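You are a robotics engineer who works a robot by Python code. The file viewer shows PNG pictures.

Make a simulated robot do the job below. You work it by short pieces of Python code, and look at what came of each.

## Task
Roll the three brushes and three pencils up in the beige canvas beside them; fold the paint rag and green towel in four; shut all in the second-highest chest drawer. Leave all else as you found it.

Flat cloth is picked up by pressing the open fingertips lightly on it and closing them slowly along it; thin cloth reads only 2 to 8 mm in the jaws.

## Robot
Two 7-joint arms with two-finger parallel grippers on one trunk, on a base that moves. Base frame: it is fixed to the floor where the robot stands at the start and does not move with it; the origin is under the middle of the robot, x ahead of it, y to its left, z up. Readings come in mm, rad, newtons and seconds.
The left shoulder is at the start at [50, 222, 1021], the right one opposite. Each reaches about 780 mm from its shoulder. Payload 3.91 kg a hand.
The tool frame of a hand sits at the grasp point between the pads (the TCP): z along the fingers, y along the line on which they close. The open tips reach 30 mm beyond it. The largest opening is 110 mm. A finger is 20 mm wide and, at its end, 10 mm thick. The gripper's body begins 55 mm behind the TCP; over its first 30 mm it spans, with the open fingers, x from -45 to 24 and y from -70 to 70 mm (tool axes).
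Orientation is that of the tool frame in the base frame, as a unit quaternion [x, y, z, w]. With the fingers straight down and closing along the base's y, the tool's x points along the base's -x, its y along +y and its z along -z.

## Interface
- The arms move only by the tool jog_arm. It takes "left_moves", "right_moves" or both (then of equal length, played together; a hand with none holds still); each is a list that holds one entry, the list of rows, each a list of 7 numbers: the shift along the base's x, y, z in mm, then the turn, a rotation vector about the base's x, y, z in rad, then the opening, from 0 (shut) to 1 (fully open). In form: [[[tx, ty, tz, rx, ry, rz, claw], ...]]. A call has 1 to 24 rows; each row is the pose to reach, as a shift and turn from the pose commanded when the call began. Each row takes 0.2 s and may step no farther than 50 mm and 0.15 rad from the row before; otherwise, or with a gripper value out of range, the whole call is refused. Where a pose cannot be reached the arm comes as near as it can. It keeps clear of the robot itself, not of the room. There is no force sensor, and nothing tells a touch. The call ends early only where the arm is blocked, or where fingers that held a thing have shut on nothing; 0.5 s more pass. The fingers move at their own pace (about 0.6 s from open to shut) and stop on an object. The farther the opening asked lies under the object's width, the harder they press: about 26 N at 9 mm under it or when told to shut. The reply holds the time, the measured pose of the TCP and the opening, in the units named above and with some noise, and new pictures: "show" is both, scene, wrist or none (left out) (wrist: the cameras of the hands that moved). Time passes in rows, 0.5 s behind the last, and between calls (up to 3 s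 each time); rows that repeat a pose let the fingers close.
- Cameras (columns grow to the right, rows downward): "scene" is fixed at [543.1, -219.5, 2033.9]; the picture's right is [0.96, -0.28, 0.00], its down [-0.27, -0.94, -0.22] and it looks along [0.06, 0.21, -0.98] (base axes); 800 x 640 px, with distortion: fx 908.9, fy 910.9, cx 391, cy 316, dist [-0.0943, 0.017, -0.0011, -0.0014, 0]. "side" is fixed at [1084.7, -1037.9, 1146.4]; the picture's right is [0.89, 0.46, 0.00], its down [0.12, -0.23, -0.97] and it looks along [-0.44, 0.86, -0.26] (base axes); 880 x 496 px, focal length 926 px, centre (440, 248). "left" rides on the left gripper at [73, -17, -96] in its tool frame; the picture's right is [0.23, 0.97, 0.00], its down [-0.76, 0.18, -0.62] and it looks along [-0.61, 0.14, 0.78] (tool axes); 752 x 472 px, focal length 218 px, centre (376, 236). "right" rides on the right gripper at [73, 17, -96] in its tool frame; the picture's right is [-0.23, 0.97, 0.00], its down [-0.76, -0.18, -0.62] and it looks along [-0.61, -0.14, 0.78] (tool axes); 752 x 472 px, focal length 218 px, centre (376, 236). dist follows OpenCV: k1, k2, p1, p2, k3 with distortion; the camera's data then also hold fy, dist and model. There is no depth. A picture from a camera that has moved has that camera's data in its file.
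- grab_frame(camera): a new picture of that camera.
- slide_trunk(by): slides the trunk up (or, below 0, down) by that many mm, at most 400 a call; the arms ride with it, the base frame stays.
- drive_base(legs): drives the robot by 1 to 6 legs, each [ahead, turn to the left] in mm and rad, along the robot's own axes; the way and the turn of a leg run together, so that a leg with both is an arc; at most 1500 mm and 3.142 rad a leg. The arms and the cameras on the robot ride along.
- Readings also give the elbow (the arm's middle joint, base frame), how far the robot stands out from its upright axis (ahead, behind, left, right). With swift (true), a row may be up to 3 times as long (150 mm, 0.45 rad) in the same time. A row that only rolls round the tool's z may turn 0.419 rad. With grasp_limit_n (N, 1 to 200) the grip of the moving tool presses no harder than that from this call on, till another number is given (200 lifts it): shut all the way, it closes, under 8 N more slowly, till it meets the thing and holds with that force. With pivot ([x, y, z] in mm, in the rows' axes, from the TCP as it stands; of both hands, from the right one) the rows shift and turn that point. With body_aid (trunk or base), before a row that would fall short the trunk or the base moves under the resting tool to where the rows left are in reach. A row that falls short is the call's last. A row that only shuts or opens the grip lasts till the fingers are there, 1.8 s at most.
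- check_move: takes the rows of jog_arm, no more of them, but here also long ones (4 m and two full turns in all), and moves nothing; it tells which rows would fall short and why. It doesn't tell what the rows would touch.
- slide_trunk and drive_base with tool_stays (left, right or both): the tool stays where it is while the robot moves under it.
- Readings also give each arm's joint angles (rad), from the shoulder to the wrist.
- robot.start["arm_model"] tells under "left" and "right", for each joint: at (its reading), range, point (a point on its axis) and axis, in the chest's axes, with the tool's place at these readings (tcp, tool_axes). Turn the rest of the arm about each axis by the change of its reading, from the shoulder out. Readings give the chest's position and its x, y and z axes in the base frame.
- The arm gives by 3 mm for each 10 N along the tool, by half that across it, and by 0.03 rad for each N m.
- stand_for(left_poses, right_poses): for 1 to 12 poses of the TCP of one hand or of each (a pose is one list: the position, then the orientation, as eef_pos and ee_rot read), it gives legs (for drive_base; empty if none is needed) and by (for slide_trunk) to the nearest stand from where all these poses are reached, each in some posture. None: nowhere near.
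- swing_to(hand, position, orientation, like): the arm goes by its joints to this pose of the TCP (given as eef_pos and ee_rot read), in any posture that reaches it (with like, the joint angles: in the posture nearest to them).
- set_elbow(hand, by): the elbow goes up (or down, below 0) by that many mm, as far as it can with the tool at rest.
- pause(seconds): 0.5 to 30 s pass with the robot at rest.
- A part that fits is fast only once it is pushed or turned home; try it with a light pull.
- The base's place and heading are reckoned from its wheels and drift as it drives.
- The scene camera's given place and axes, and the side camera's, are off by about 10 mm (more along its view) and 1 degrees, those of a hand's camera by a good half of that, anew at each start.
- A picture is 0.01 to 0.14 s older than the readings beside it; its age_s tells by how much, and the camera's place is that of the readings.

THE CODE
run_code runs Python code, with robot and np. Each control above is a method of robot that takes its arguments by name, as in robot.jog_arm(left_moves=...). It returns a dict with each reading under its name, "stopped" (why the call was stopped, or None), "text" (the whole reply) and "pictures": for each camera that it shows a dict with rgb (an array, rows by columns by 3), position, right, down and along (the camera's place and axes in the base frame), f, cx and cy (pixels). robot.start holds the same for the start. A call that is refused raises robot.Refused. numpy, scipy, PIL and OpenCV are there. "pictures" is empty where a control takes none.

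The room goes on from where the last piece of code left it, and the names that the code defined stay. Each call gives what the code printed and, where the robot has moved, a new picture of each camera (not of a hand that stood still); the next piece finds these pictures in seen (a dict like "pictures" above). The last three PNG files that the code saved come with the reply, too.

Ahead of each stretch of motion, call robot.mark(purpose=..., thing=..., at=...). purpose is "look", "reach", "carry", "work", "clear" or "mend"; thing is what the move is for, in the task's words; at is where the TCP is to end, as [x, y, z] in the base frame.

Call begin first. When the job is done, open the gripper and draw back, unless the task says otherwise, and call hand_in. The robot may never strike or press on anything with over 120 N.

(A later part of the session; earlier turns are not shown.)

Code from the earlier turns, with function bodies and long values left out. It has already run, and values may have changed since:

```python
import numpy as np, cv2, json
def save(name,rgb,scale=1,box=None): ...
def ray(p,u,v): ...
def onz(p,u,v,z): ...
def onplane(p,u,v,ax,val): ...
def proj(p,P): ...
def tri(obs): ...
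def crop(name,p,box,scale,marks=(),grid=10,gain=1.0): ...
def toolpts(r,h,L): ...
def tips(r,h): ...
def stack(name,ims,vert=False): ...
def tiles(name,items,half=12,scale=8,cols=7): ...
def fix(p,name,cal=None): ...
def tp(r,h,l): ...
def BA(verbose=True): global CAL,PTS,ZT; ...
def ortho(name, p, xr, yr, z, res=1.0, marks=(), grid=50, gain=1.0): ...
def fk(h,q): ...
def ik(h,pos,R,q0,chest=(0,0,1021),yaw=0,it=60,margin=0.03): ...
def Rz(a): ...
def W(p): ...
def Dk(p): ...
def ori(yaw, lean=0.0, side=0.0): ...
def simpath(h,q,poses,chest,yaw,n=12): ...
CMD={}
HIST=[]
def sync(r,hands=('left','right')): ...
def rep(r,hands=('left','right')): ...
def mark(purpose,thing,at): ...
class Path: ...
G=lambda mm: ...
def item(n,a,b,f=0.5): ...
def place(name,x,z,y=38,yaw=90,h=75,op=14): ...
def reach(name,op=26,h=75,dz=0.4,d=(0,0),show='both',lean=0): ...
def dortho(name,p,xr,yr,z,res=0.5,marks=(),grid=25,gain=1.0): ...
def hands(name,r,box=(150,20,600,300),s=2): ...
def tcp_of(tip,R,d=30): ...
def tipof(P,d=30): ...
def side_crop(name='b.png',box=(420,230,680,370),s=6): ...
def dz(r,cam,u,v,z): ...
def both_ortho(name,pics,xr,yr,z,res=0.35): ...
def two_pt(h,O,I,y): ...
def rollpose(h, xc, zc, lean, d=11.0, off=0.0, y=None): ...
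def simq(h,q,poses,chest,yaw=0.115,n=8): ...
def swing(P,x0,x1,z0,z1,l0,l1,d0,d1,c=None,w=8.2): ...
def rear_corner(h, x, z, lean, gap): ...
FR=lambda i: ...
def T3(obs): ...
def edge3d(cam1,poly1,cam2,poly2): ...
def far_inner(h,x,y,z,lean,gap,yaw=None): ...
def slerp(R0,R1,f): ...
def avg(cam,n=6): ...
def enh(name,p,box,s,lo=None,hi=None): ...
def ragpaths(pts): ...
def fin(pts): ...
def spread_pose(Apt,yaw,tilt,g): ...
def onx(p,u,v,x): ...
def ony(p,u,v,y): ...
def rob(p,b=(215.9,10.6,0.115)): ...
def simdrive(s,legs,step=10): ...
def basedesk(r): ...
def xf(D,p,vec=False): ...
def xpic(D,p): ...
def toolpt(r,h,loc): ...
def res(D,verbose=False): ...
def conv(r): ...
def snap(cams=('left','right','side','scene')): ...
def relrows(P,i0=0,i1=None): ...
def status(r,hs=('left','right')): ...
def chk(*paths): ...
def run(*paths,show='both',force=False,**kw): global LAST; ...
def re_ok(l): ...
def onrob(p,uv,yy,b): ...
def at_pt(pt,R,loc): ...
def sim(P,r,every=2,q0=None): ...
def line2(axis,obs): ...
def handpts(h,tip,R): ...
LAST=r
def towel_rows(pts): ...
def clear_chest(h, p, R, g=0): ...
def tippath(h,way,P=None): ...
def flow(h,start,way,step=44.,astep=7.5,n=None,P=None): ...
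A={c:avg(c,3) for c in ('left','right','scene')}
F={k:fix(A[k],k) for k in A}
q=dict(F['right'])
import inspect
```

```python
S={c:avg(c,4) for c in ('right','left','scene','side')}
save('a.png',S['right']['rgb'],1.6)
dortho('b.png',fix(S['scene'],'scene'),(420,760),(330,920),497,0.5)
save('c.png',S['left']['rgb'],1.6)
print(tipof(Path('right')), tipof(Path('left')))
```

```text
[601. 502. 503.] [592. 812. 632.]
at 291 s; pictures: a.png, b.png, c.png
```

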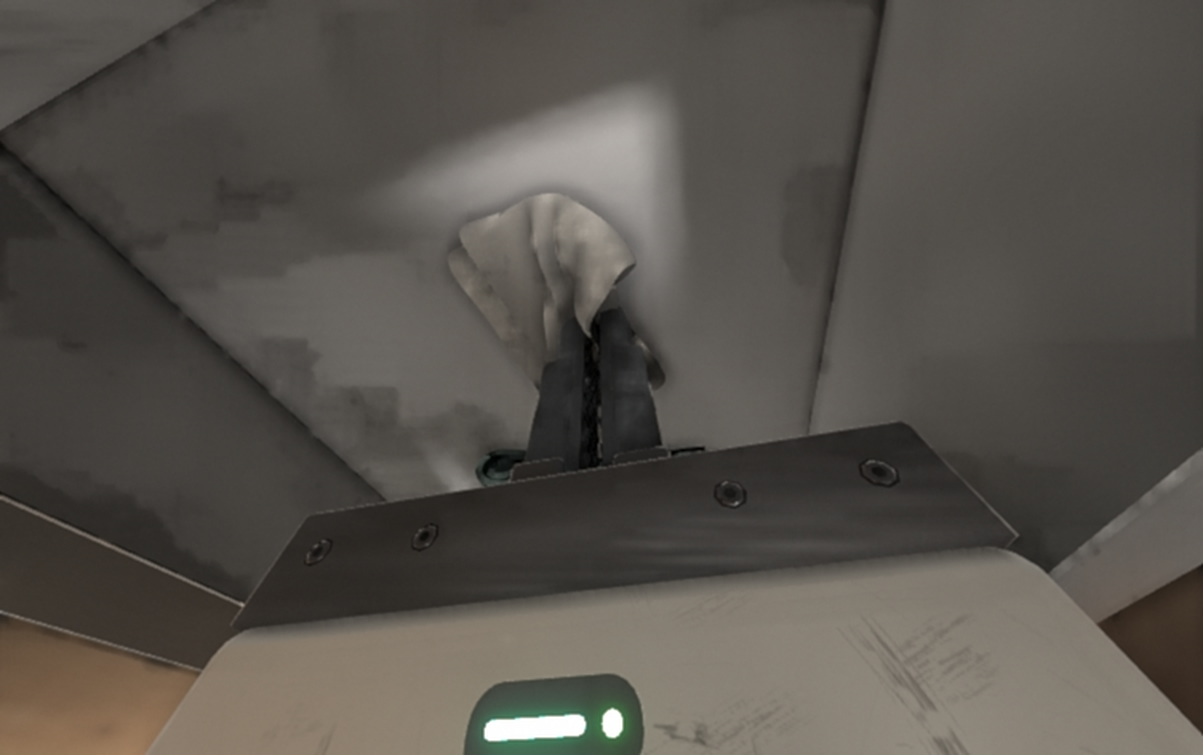

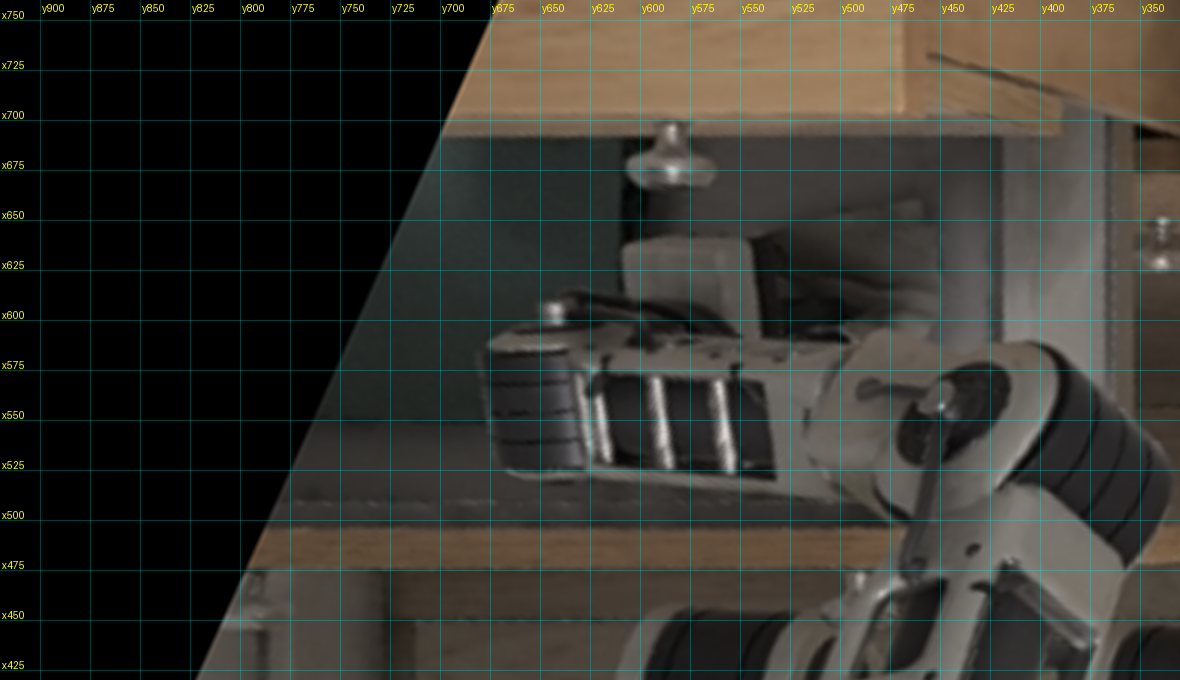

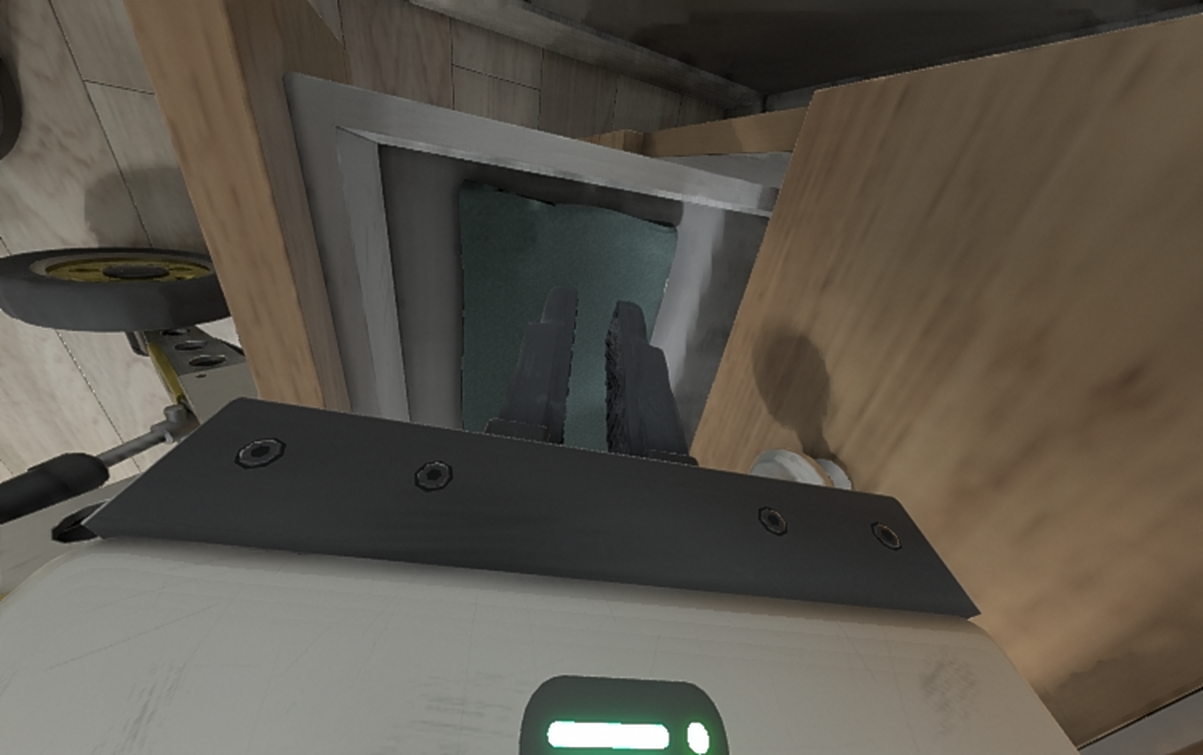

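```python
enh('a.png',S['right'],(260,100,440,260),6)
dortho('b.png',fix(S['right'],'right'),(540,720),(400,600),497,0.2,gain=1.4)
for l in (12,6,0,-5):
    for x in (601,585,570):
        R=ori(90,l,0); print(l,x,clear_chest('right',tcp_of((x,502,503),R),R,4))
```

```text
12 601 {'top': 48.0, 'lid': 74.0, 'knob': 33.0, 'front': 15.0, 'side': 33.0, 'floor': 8.0}
12 585 {'top': 64.0, 'lid': 90.0, 'knob': 46.0, 'front': 0.0, 'side': 33.0, 'floor': 8.0}
12 570 {'top': 78.0, 'lid': 104.0, 'knob': 60.0, 'front': 0.0, 'side': 33.0, 'floor': 8.0}
6 601 {'top': 37.0, 'lid': 47.0, 'knob': 19.0, 'front': 26.0, 'side': 34.0, 'floor': 9.0}
6 585 {'top': 53.0, 'lid': 63.0, 'knob': 35.0, 'front': 10.0, 'side': 34.0, 'floor': 9.0}
6 570 {'top': 68.0, 'lid': 77.0, 'knob': 47.0, 'front': 0.0, 'side': 34.0, 'floor': 9.0}
0 601 {'top': 26.0, 'lid': 23.0, 'knob': 5.0, 'front': 36.0, 'side': 35.0, 'floor': 11.0}
0 585 {'top': 42.0, 'lid': 37.0, 'knob': 17.0, 'front': 20.0, 'side': 35.0, 'floor': 11.0}
0 570 {'top': 57.0, 'lid': 51.0, 'knob': 31.0, 'front': 5.0, 'side': 35.0, 'floor': 11.0}
-5 601 {'top': 11.0, 'lid': 20.0, 'knob': 0.0, 'front': 44.0, 'side': 35.0, 'floor': 10.0}
-5 585 {'top': 27.0, 'lid': 23.0, 'knob': 4.0, 'front': 28.0, 'side': 35.0, 'floor': 10.0}
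-5 570 {'top': 42.0, 'lid': 33.0, 'knob': 14.0, 'front': 13.0, 'side': 35.0, 'floor': 10.0}
at 291 s; pictures: a.png, b.png
```

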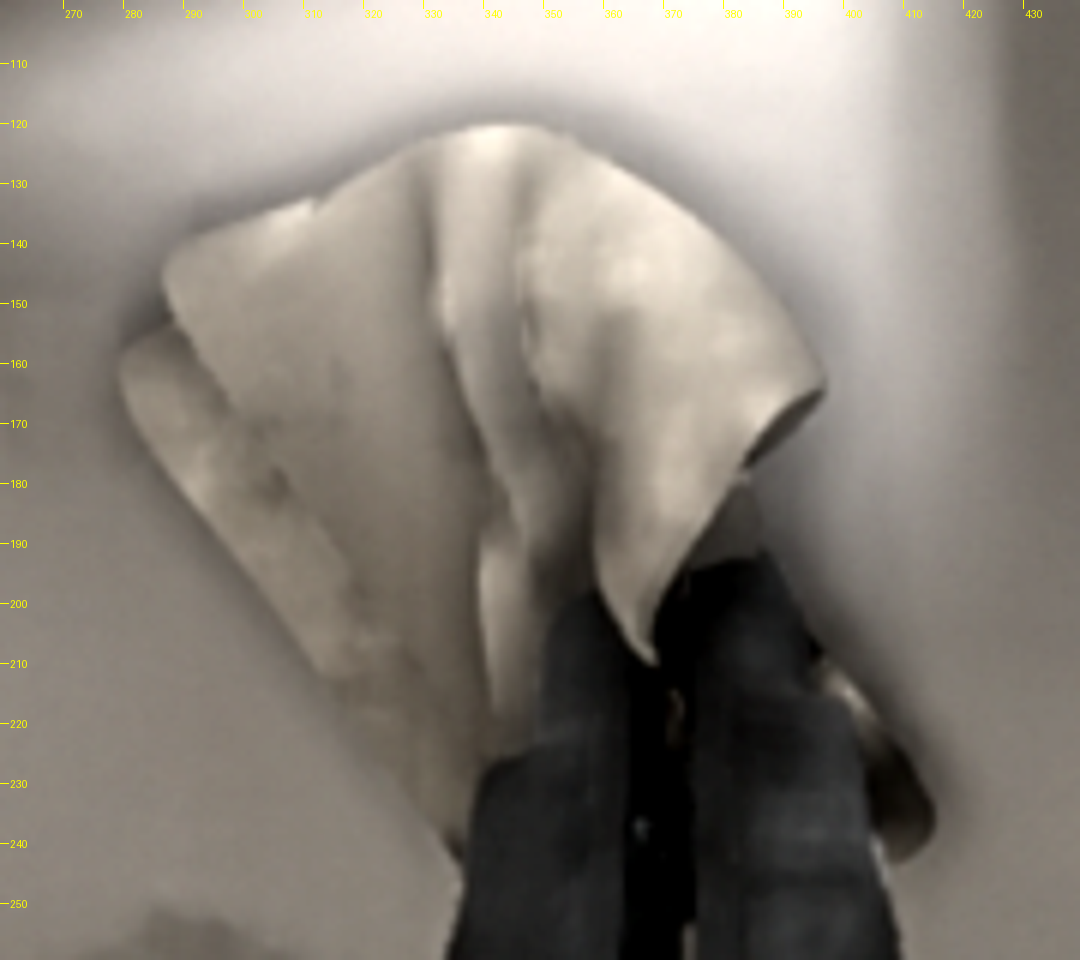

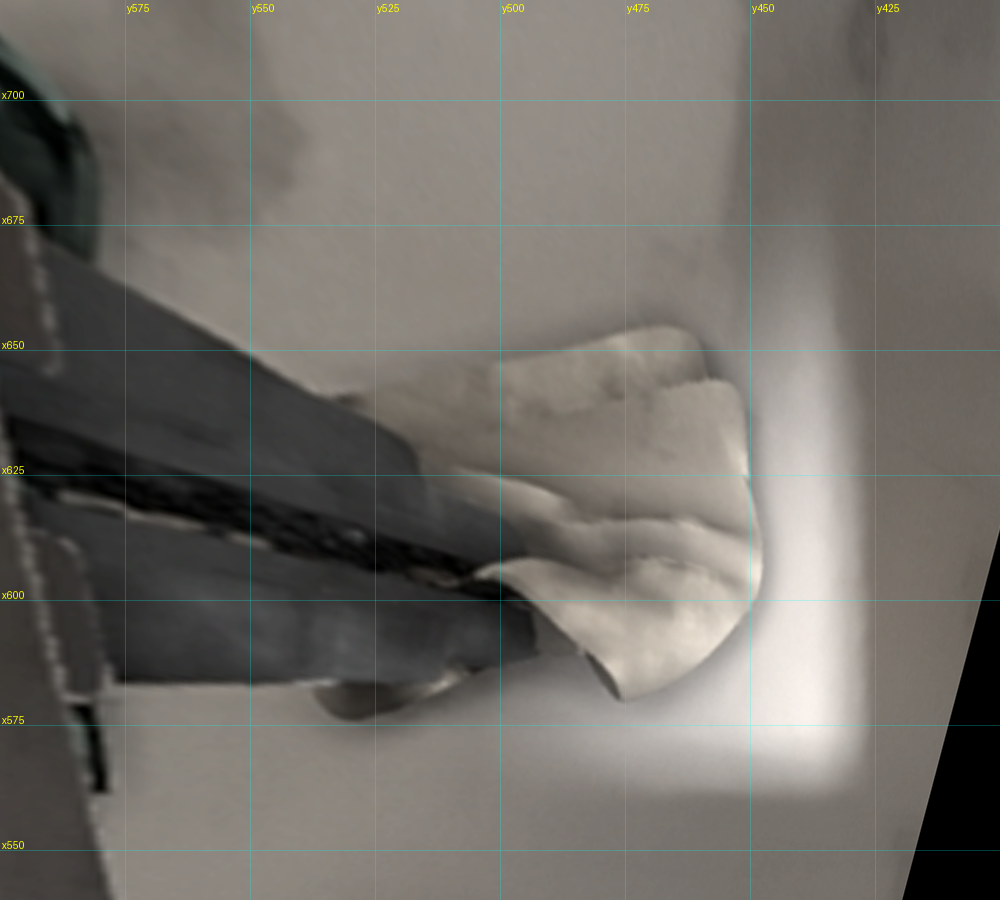

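```python
for (x,l) in ((592,6),(580,1)):
    R=ori(90,l,0); print(l,x,clear_chest('right',tcp_of((x,502,502),R),R,4))
mark('carry','paint rag',W(tcp_of((580,502,502),ori(90,1,0))))
P=flow('right',(601,502,503,90,12,0,0),[(591,502,503,90,6,0,0),(580,502,502,90,1,0,0)],n=4)
r=run(P)
S={c:avg(c,4) for c in ('right',)}
enh('a.png',S['right'],(260,100,440,260),6)
dortho('b.png',fix(S['right'],'right'),(540,720),(400,600),497,0.2,gain=1.4)
```

```text
6 592 {'top': 47.0, 'lid': 56.0, 'knob': 28.0, 'front': 17.0, 'side': 33.0, 'floor': 8.0}
1 580 {'top': 49.0, 'lid': 46.0, 'knob': 25.0, 'front': 13.0, 'side': 34.0, 'floor': 9.0}
check 4 rows: every row is in reach
right desk [579.4 501.5 530.7] err [-0.1 -0.5 -1.3] rot 0.003 gap 4.0 q [0.95, 0.04, -1.86, 1.28, 0.99, -1.14, -0.13] elbow [522. 248. 849.]
t 292.3 stopped None base [244.737, 470.745, -0.033] chest z 1028.5
at 292 s; pictures: scene, right, side, a.png, b.png
```

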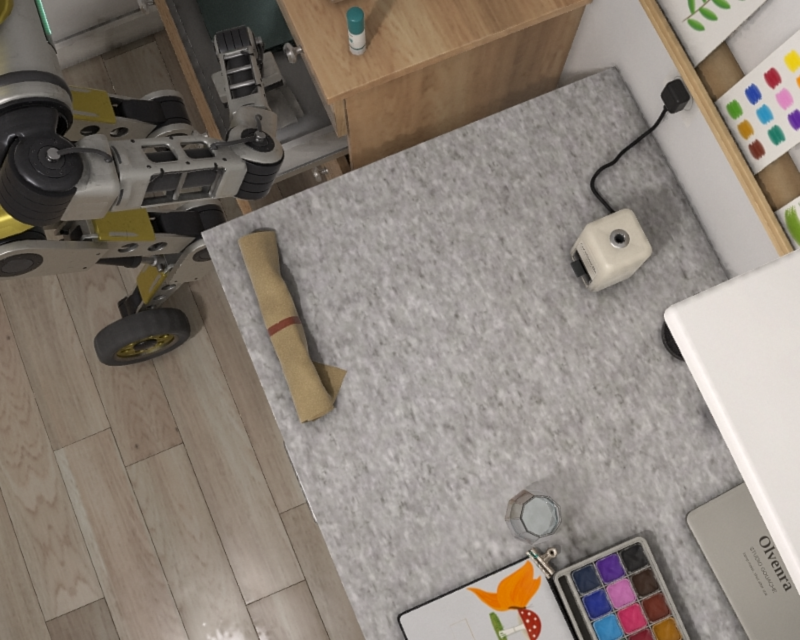

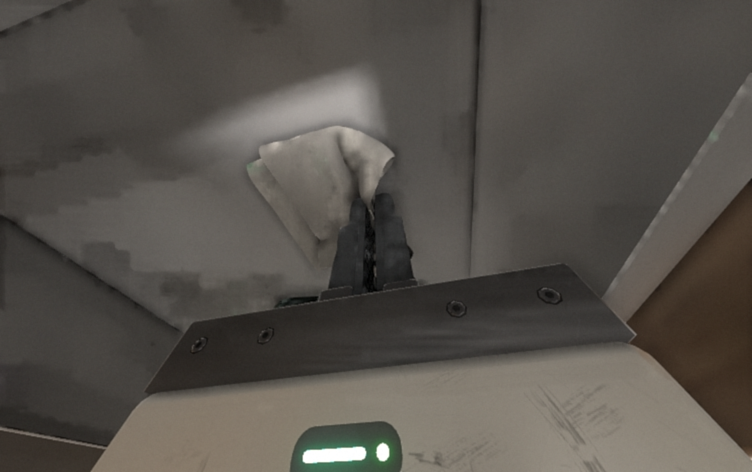

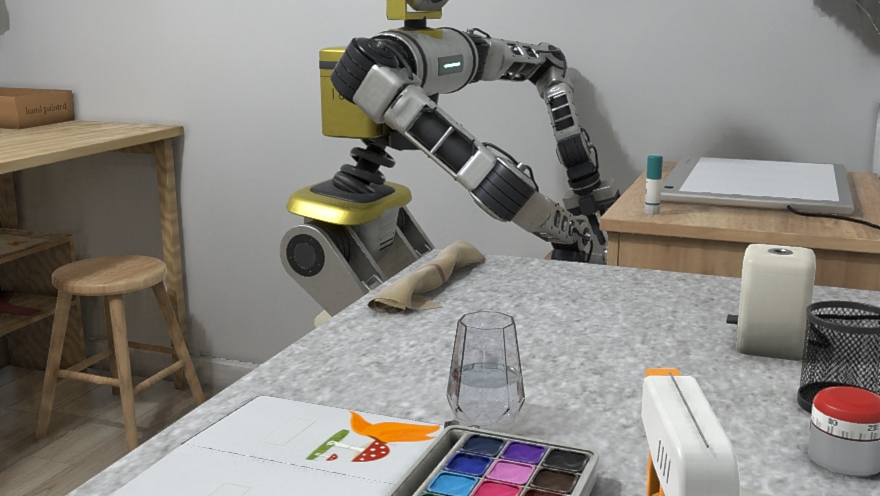

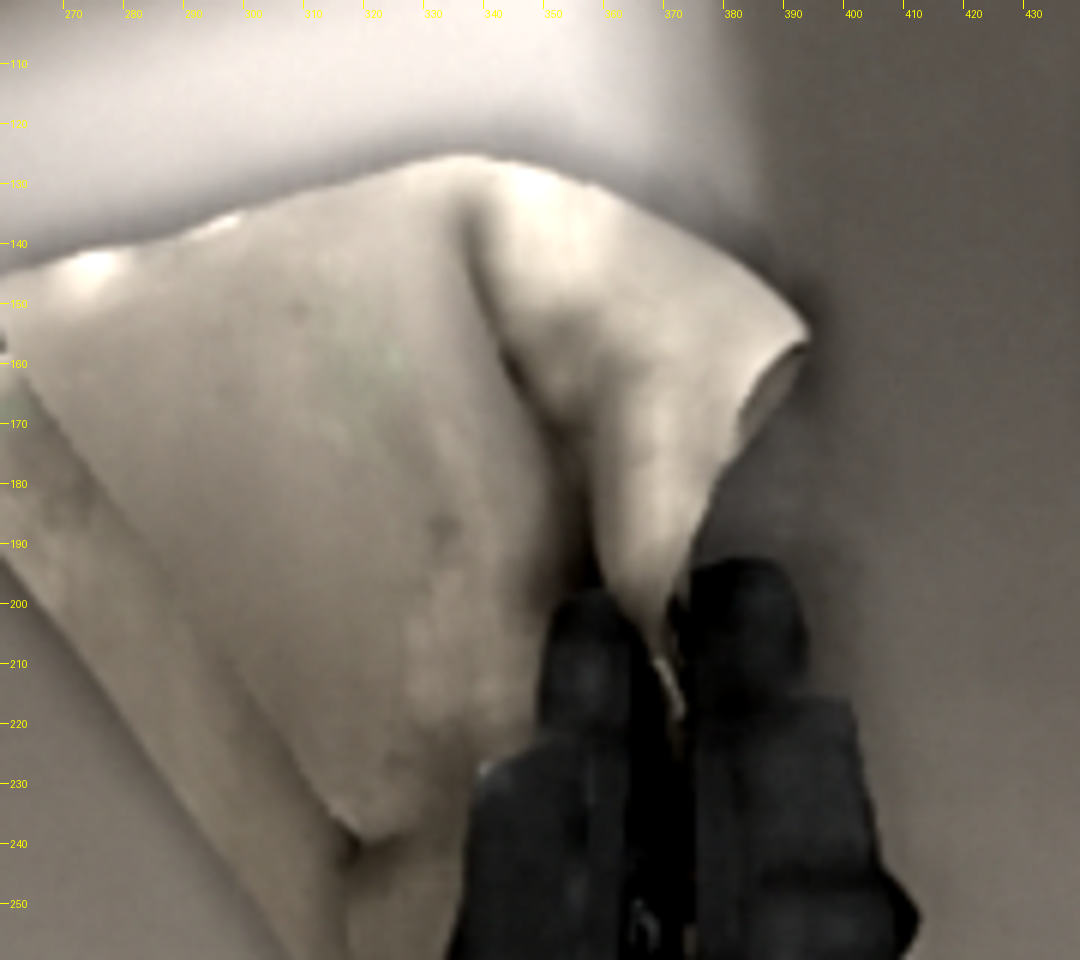

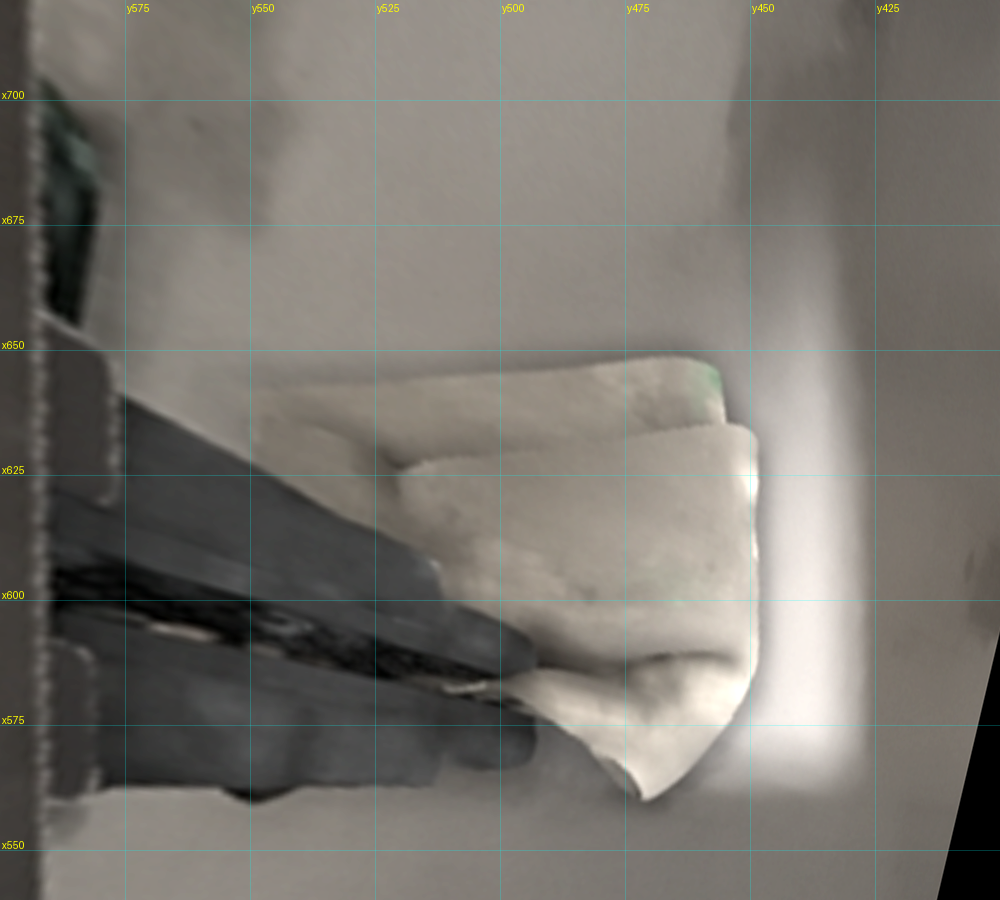

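```python
for i,r_ in enumerate(HIST[-16:]):
    print(i-16, list(r_['pictures'].keys()), r_.get('time'), Dk(np.array(r_['right_eef_pos'])).round() if 'right_eef_pos' in r_ else [k for k in r_.keys()][:20])
```

```text
-16 ['left'] None [ 715.  321. 1160.]
-15 ['scene', 'left'] None [ 715.  322. 1160.]
-14 ['scene', 'right', 'left'] None [ 735.  470. 1041.]
-13 ['scene', 'right', 'left'] None [780. 565. 925.]
-12 ['scene', 'right', 'left'] None [783. 568. 904.]
-11 ['scene', 'right', 'left'] None [576. 624. 864.]
-10 ['scene', 'right', 'left'] None [595. 623. 622.]
-9 ['scene', 'right', 'left'] None [651. 625. 543.]
-8 ['scene', 'right', 'left'] None [668. 625. 551.]
-7 ['scene', 'right', 'left'] None [660. 121. 837.]
-6 ['scene', 'right'] None [661. 116. 821.]
-5 ['scene', 'right'] None [628. 113. 814.]
-4 ['scene', 'right'] None [653. 126. 861.]
-3 ['scene', 'right'] None [627. 502. 608.]
-2 ['scene', 'right'] None [594. 502. 531.]
-1 ['scene', 'right'] None [579. 502. 531.]
at 292 s; pictures: none, as the robot has not moved
```

```python
ims=[dortho(None,fix(HIST[i]['pictures']['scene'],'scene'),(590,760),(20,200),754,0.35) for i in (-10,-8)]
ims.append(dortho(None,fix(HIST[-7]['pictures']['right'],'right'),(590,760),(20,200),754,0.35))
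stack('a.png',ims,False)
ims=[dortho(None,fix(HIST[i]['pictures']['right'],'right'),(590,760),(20,200),754,0.35) for i in (-6,-5)]
stack('b.png',ims,False)
stack('c.png',[crop(None,HIST[i]['pictures']['right'],(220,60,520,300),2,grid=0) for i in (-4,-3)],False)
```

```text
at 292 s; pictures: a.png, b.png, c.png
```

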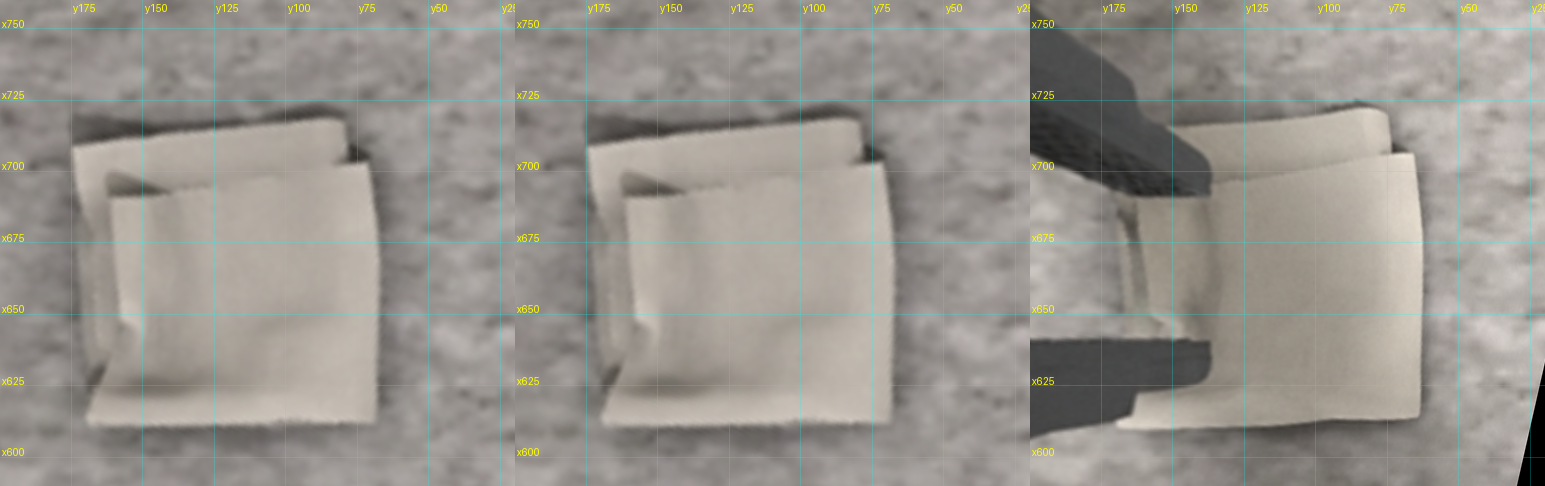

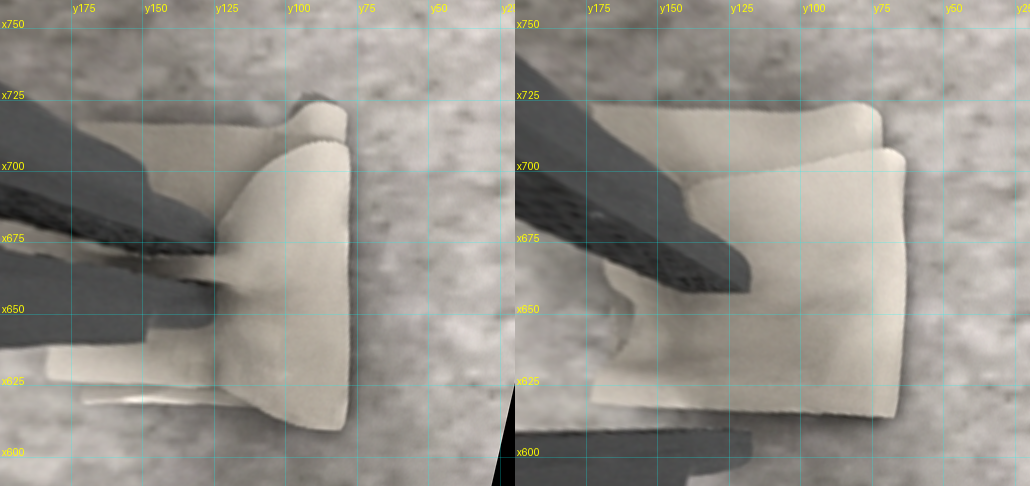

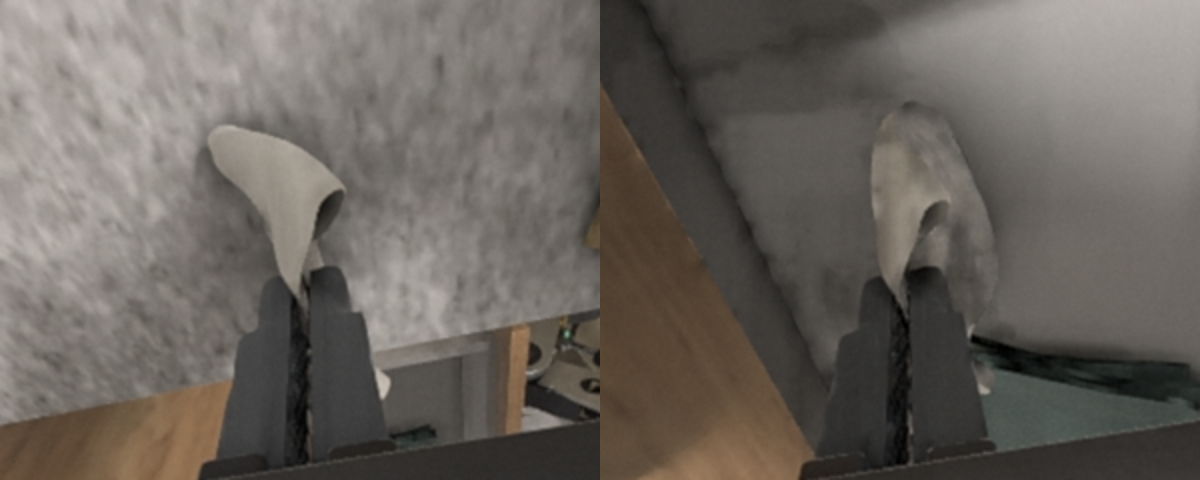

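```python
way=[(567,502,501,90,-3,0,30,2),(555,502,499,90,-9,0,30,2),(555,502,512,90,-9,0,30,1),(566,502,580,90,-2,0,40,2)]
for w in way:
    R=ori(*w[3:6]); print(w,clear_chest('right',tcp_of(w[:3],R),R,w[6]))
```

```text
(567, 502, 501, 90, -3, 0, 30, 2) {'top': 52.0, 'lid': 43.0, 'knob': 24.0, 'front': 7.0, 'side': 33.0, 'floor': 7.0}
(555, 502, 499, 90, -9, 0, 30, 2) {'top': 39.0, 'lid': 38.0, 'knob': 12.0, 'front': 4.0, 'side': 32.0, 'floor': 3.0}
(555, 502, 512, 90, -9, 0, 30, 1) {'top': 39.0, 'lid': 29.0, 'knob': 14.0, 'front': 10.0, 'side': 41.0, 'floor': 16.0}
(566, 502, 580, 90, -2, 0, 40, 2) {'top': 56.0, 'lid': 46.0, 'knob': 23.0, 'front': 24.0, 'side': 103.0, 'floor': 87.0}
at 292 s; pictures: none, as the robot has not moved
```

```python
way=[(568,502,501,90,-3,0,28,2),(559,502,499.5,90,-8,0,28,2),(559,502,512,90,-8,0,28,1),(568,502,575,90,-2,0,40,2)]
for w in way:
    R=ori(*w[3:6]); print(w,clear_chest('right',tcp_of(w[:3],R),R,w[6]))
mark('clear','paint rag',W(tcp_of((568,502,575),ori(90,-2,0))))
P=tippath('right',way)
r=run(P)
S={c:avg(c,4) for c in ('right','scene')}
enh('a.png',S['right'],(240,140,440,310),5)
dortho('b.png',fix(S['right'],'right'),(520,720),(400,600),497,0.2,gain=1.4)
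dortho('c.png',fix(S['scene'],'scene'),(520,720),(400,600),497,0.25,gain=1.6)
```

```text
(568, 502, 501, 90, -3, 0, 28, 2) {'top': 51.0, 'lid': 42.0, 'knob': 23.0, 'front': 8.0, 'side': 33.0, 'floor': 7.0}
(559, 502, 499.5, 90, -8, 0, 28, 2) {'top': 39.0, 'lid': 37.0, 'knob': 12.0, 'front': 6.0, 'side': 32.0, 'floor': 4.0}
(559, 502, 512, 90, -8, 0, 28, 1) {'top': 39.0, 'lid': 28.0, 'knob': 14.0, 'front': 11.0, 'side': 41.0, 'floor': 16.0}
(568, 502, 575, 90, -2, 0, 40, 2) {'top': 54.0, 'lid': 43.0, 'knob': 21.0, 'front': 25.0, 'side': 99.0, 'floor': 82.0}
check 7 rows: every row is in reach
right desk [569.2 501.2 603.6] err [ 0.1 -0.8 -1.4] rot 0.008 gap 39.6 q [1.06, 0.11, -1.79, 1.52, 1.1, -1.3, -0.08] elbow [542. 228. 881.]
t 294.1 stopped None base [244.737, 470.745, -0.033] chest z 1029.5
at 294 s; pictures: scene, right, side, a.png, b.png, c.png
```

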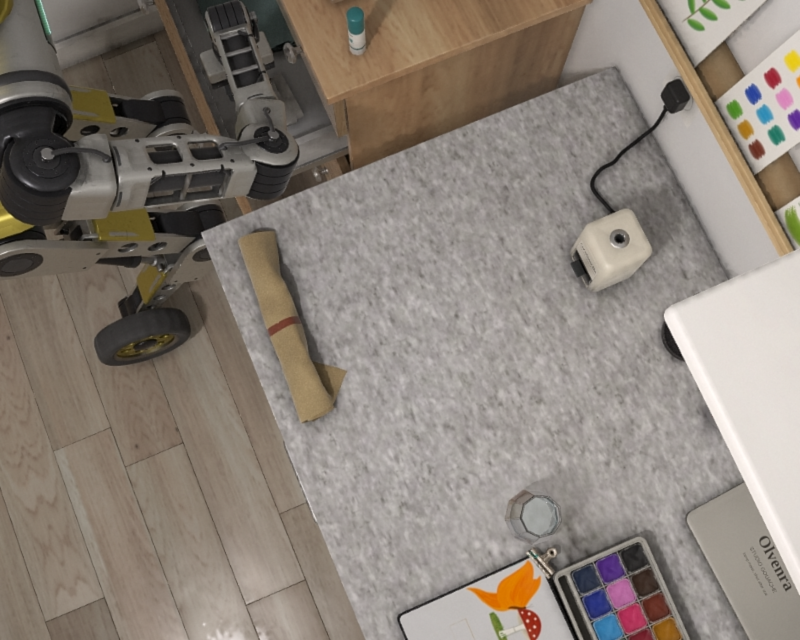

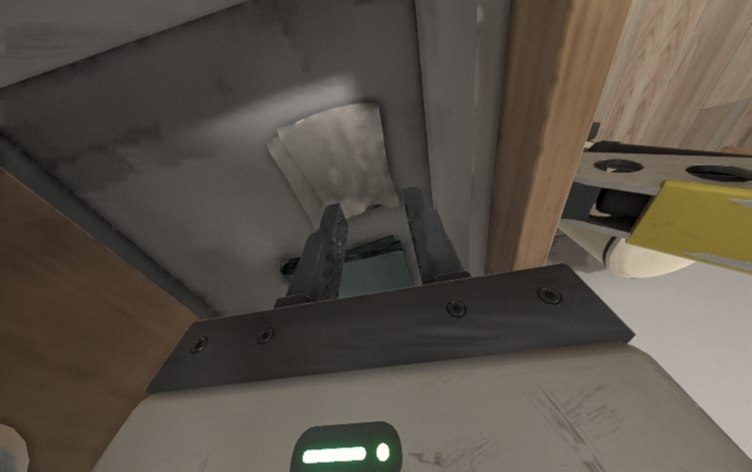

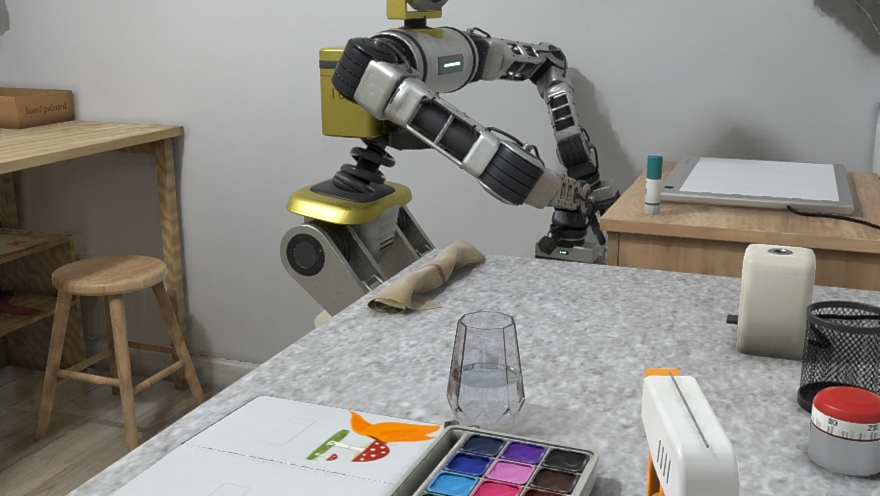

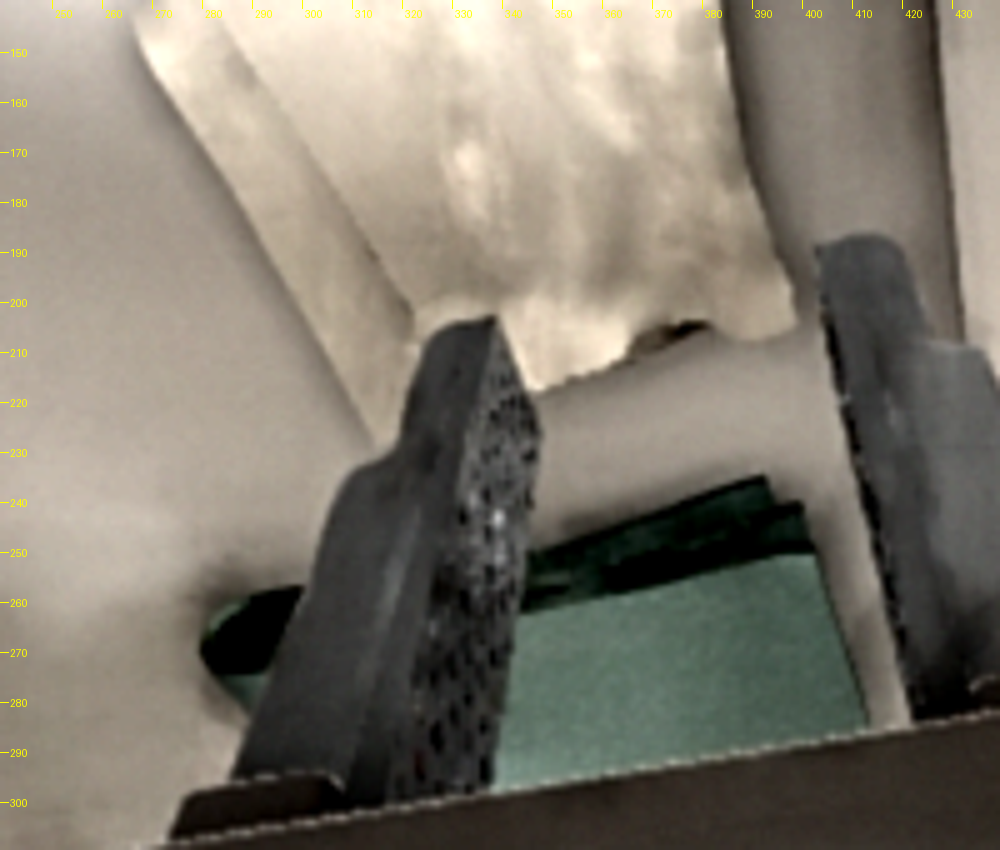

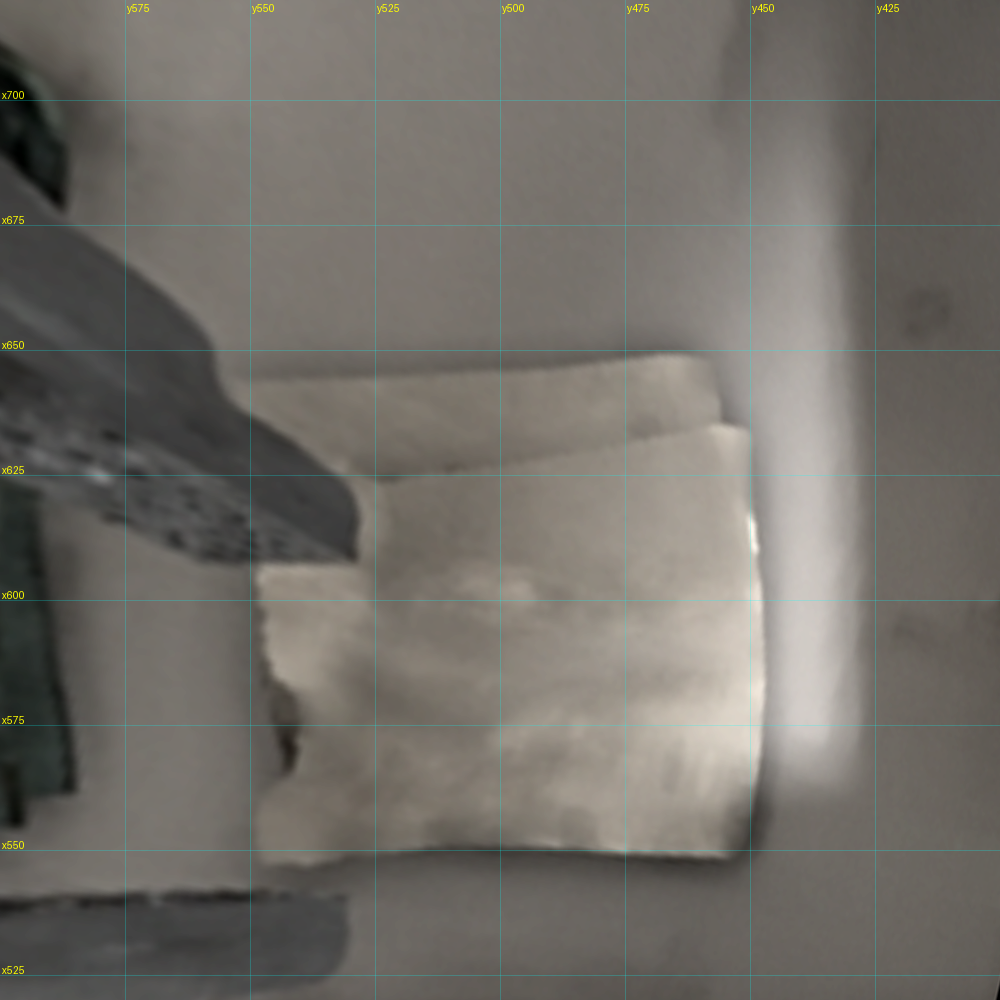

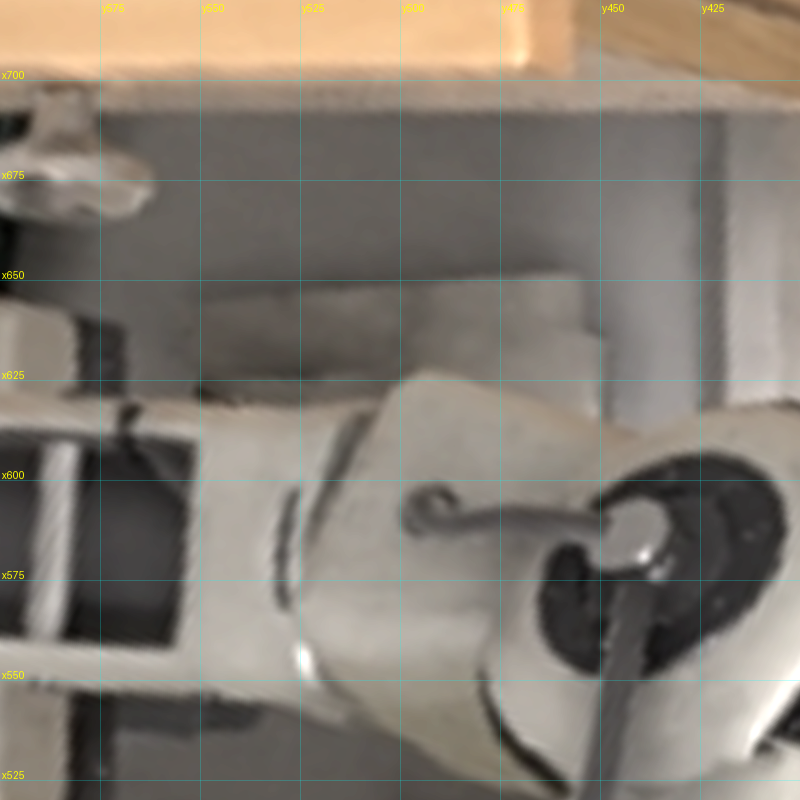

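```python
print({k:(np.round(v,2) if k.endswith(('pos','rot','angles')) else None) for k,v in robot.start.items() if k.endswith(('pos','rot','angles'))})
print([k for k in LAST.keys()])
print(np.round(LAST['left_joint angles'],2), Dk(np.array(LAST['left_elbow'])) if 'left_elbow' in LAST else '')
dortho('a.png',fix(S['scene'],'scene'),(400,580),(-140,230),768,0.3)
enh('b.png',avg('side',4),(350,220,510,330),7)
```

```text
{'left_eef_pos': array([466.1, 166.1, 905.6]), 'left_ee_rot': array([0., 1., 0., 0.]), 'left_joint angles': array([ 1.7,  0.7, -1.5,  1.6,  1.7, -1.7,  1. ]), 'right_eef_pos': array([ 381.4, -132.7,  969.4]), 'right_ee_rot': array([ 0.,  1., -0.,  0.]), 'right_joint angles': array([ 2. ,  0.7, -1.6,  1.9, -1.2,  1.7, -1.9])}
['stopped', 'text', 'clock', 'left_eef_pos', 'left_ee_rot', 'left_finger_gap', 'left_joint angles', 'left_elbow', 'right_eef_pos', 'right_ee_rot', 'right_finger_gap', 'right_joint angles', 'right_elbow', "right joints allow a turn about the tool's z of", 'trunk travel left (down, up)', 'robot x, y, heading', 'stands out', 'chest position', 'chest axes', 'pictures', '_c']
[ 1.3  1.3 -2.1  2.2  0.5 -1.1 -0.3] [395.8 973.7 997. ]
at 294 s; pictures: a.png, b.png
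```

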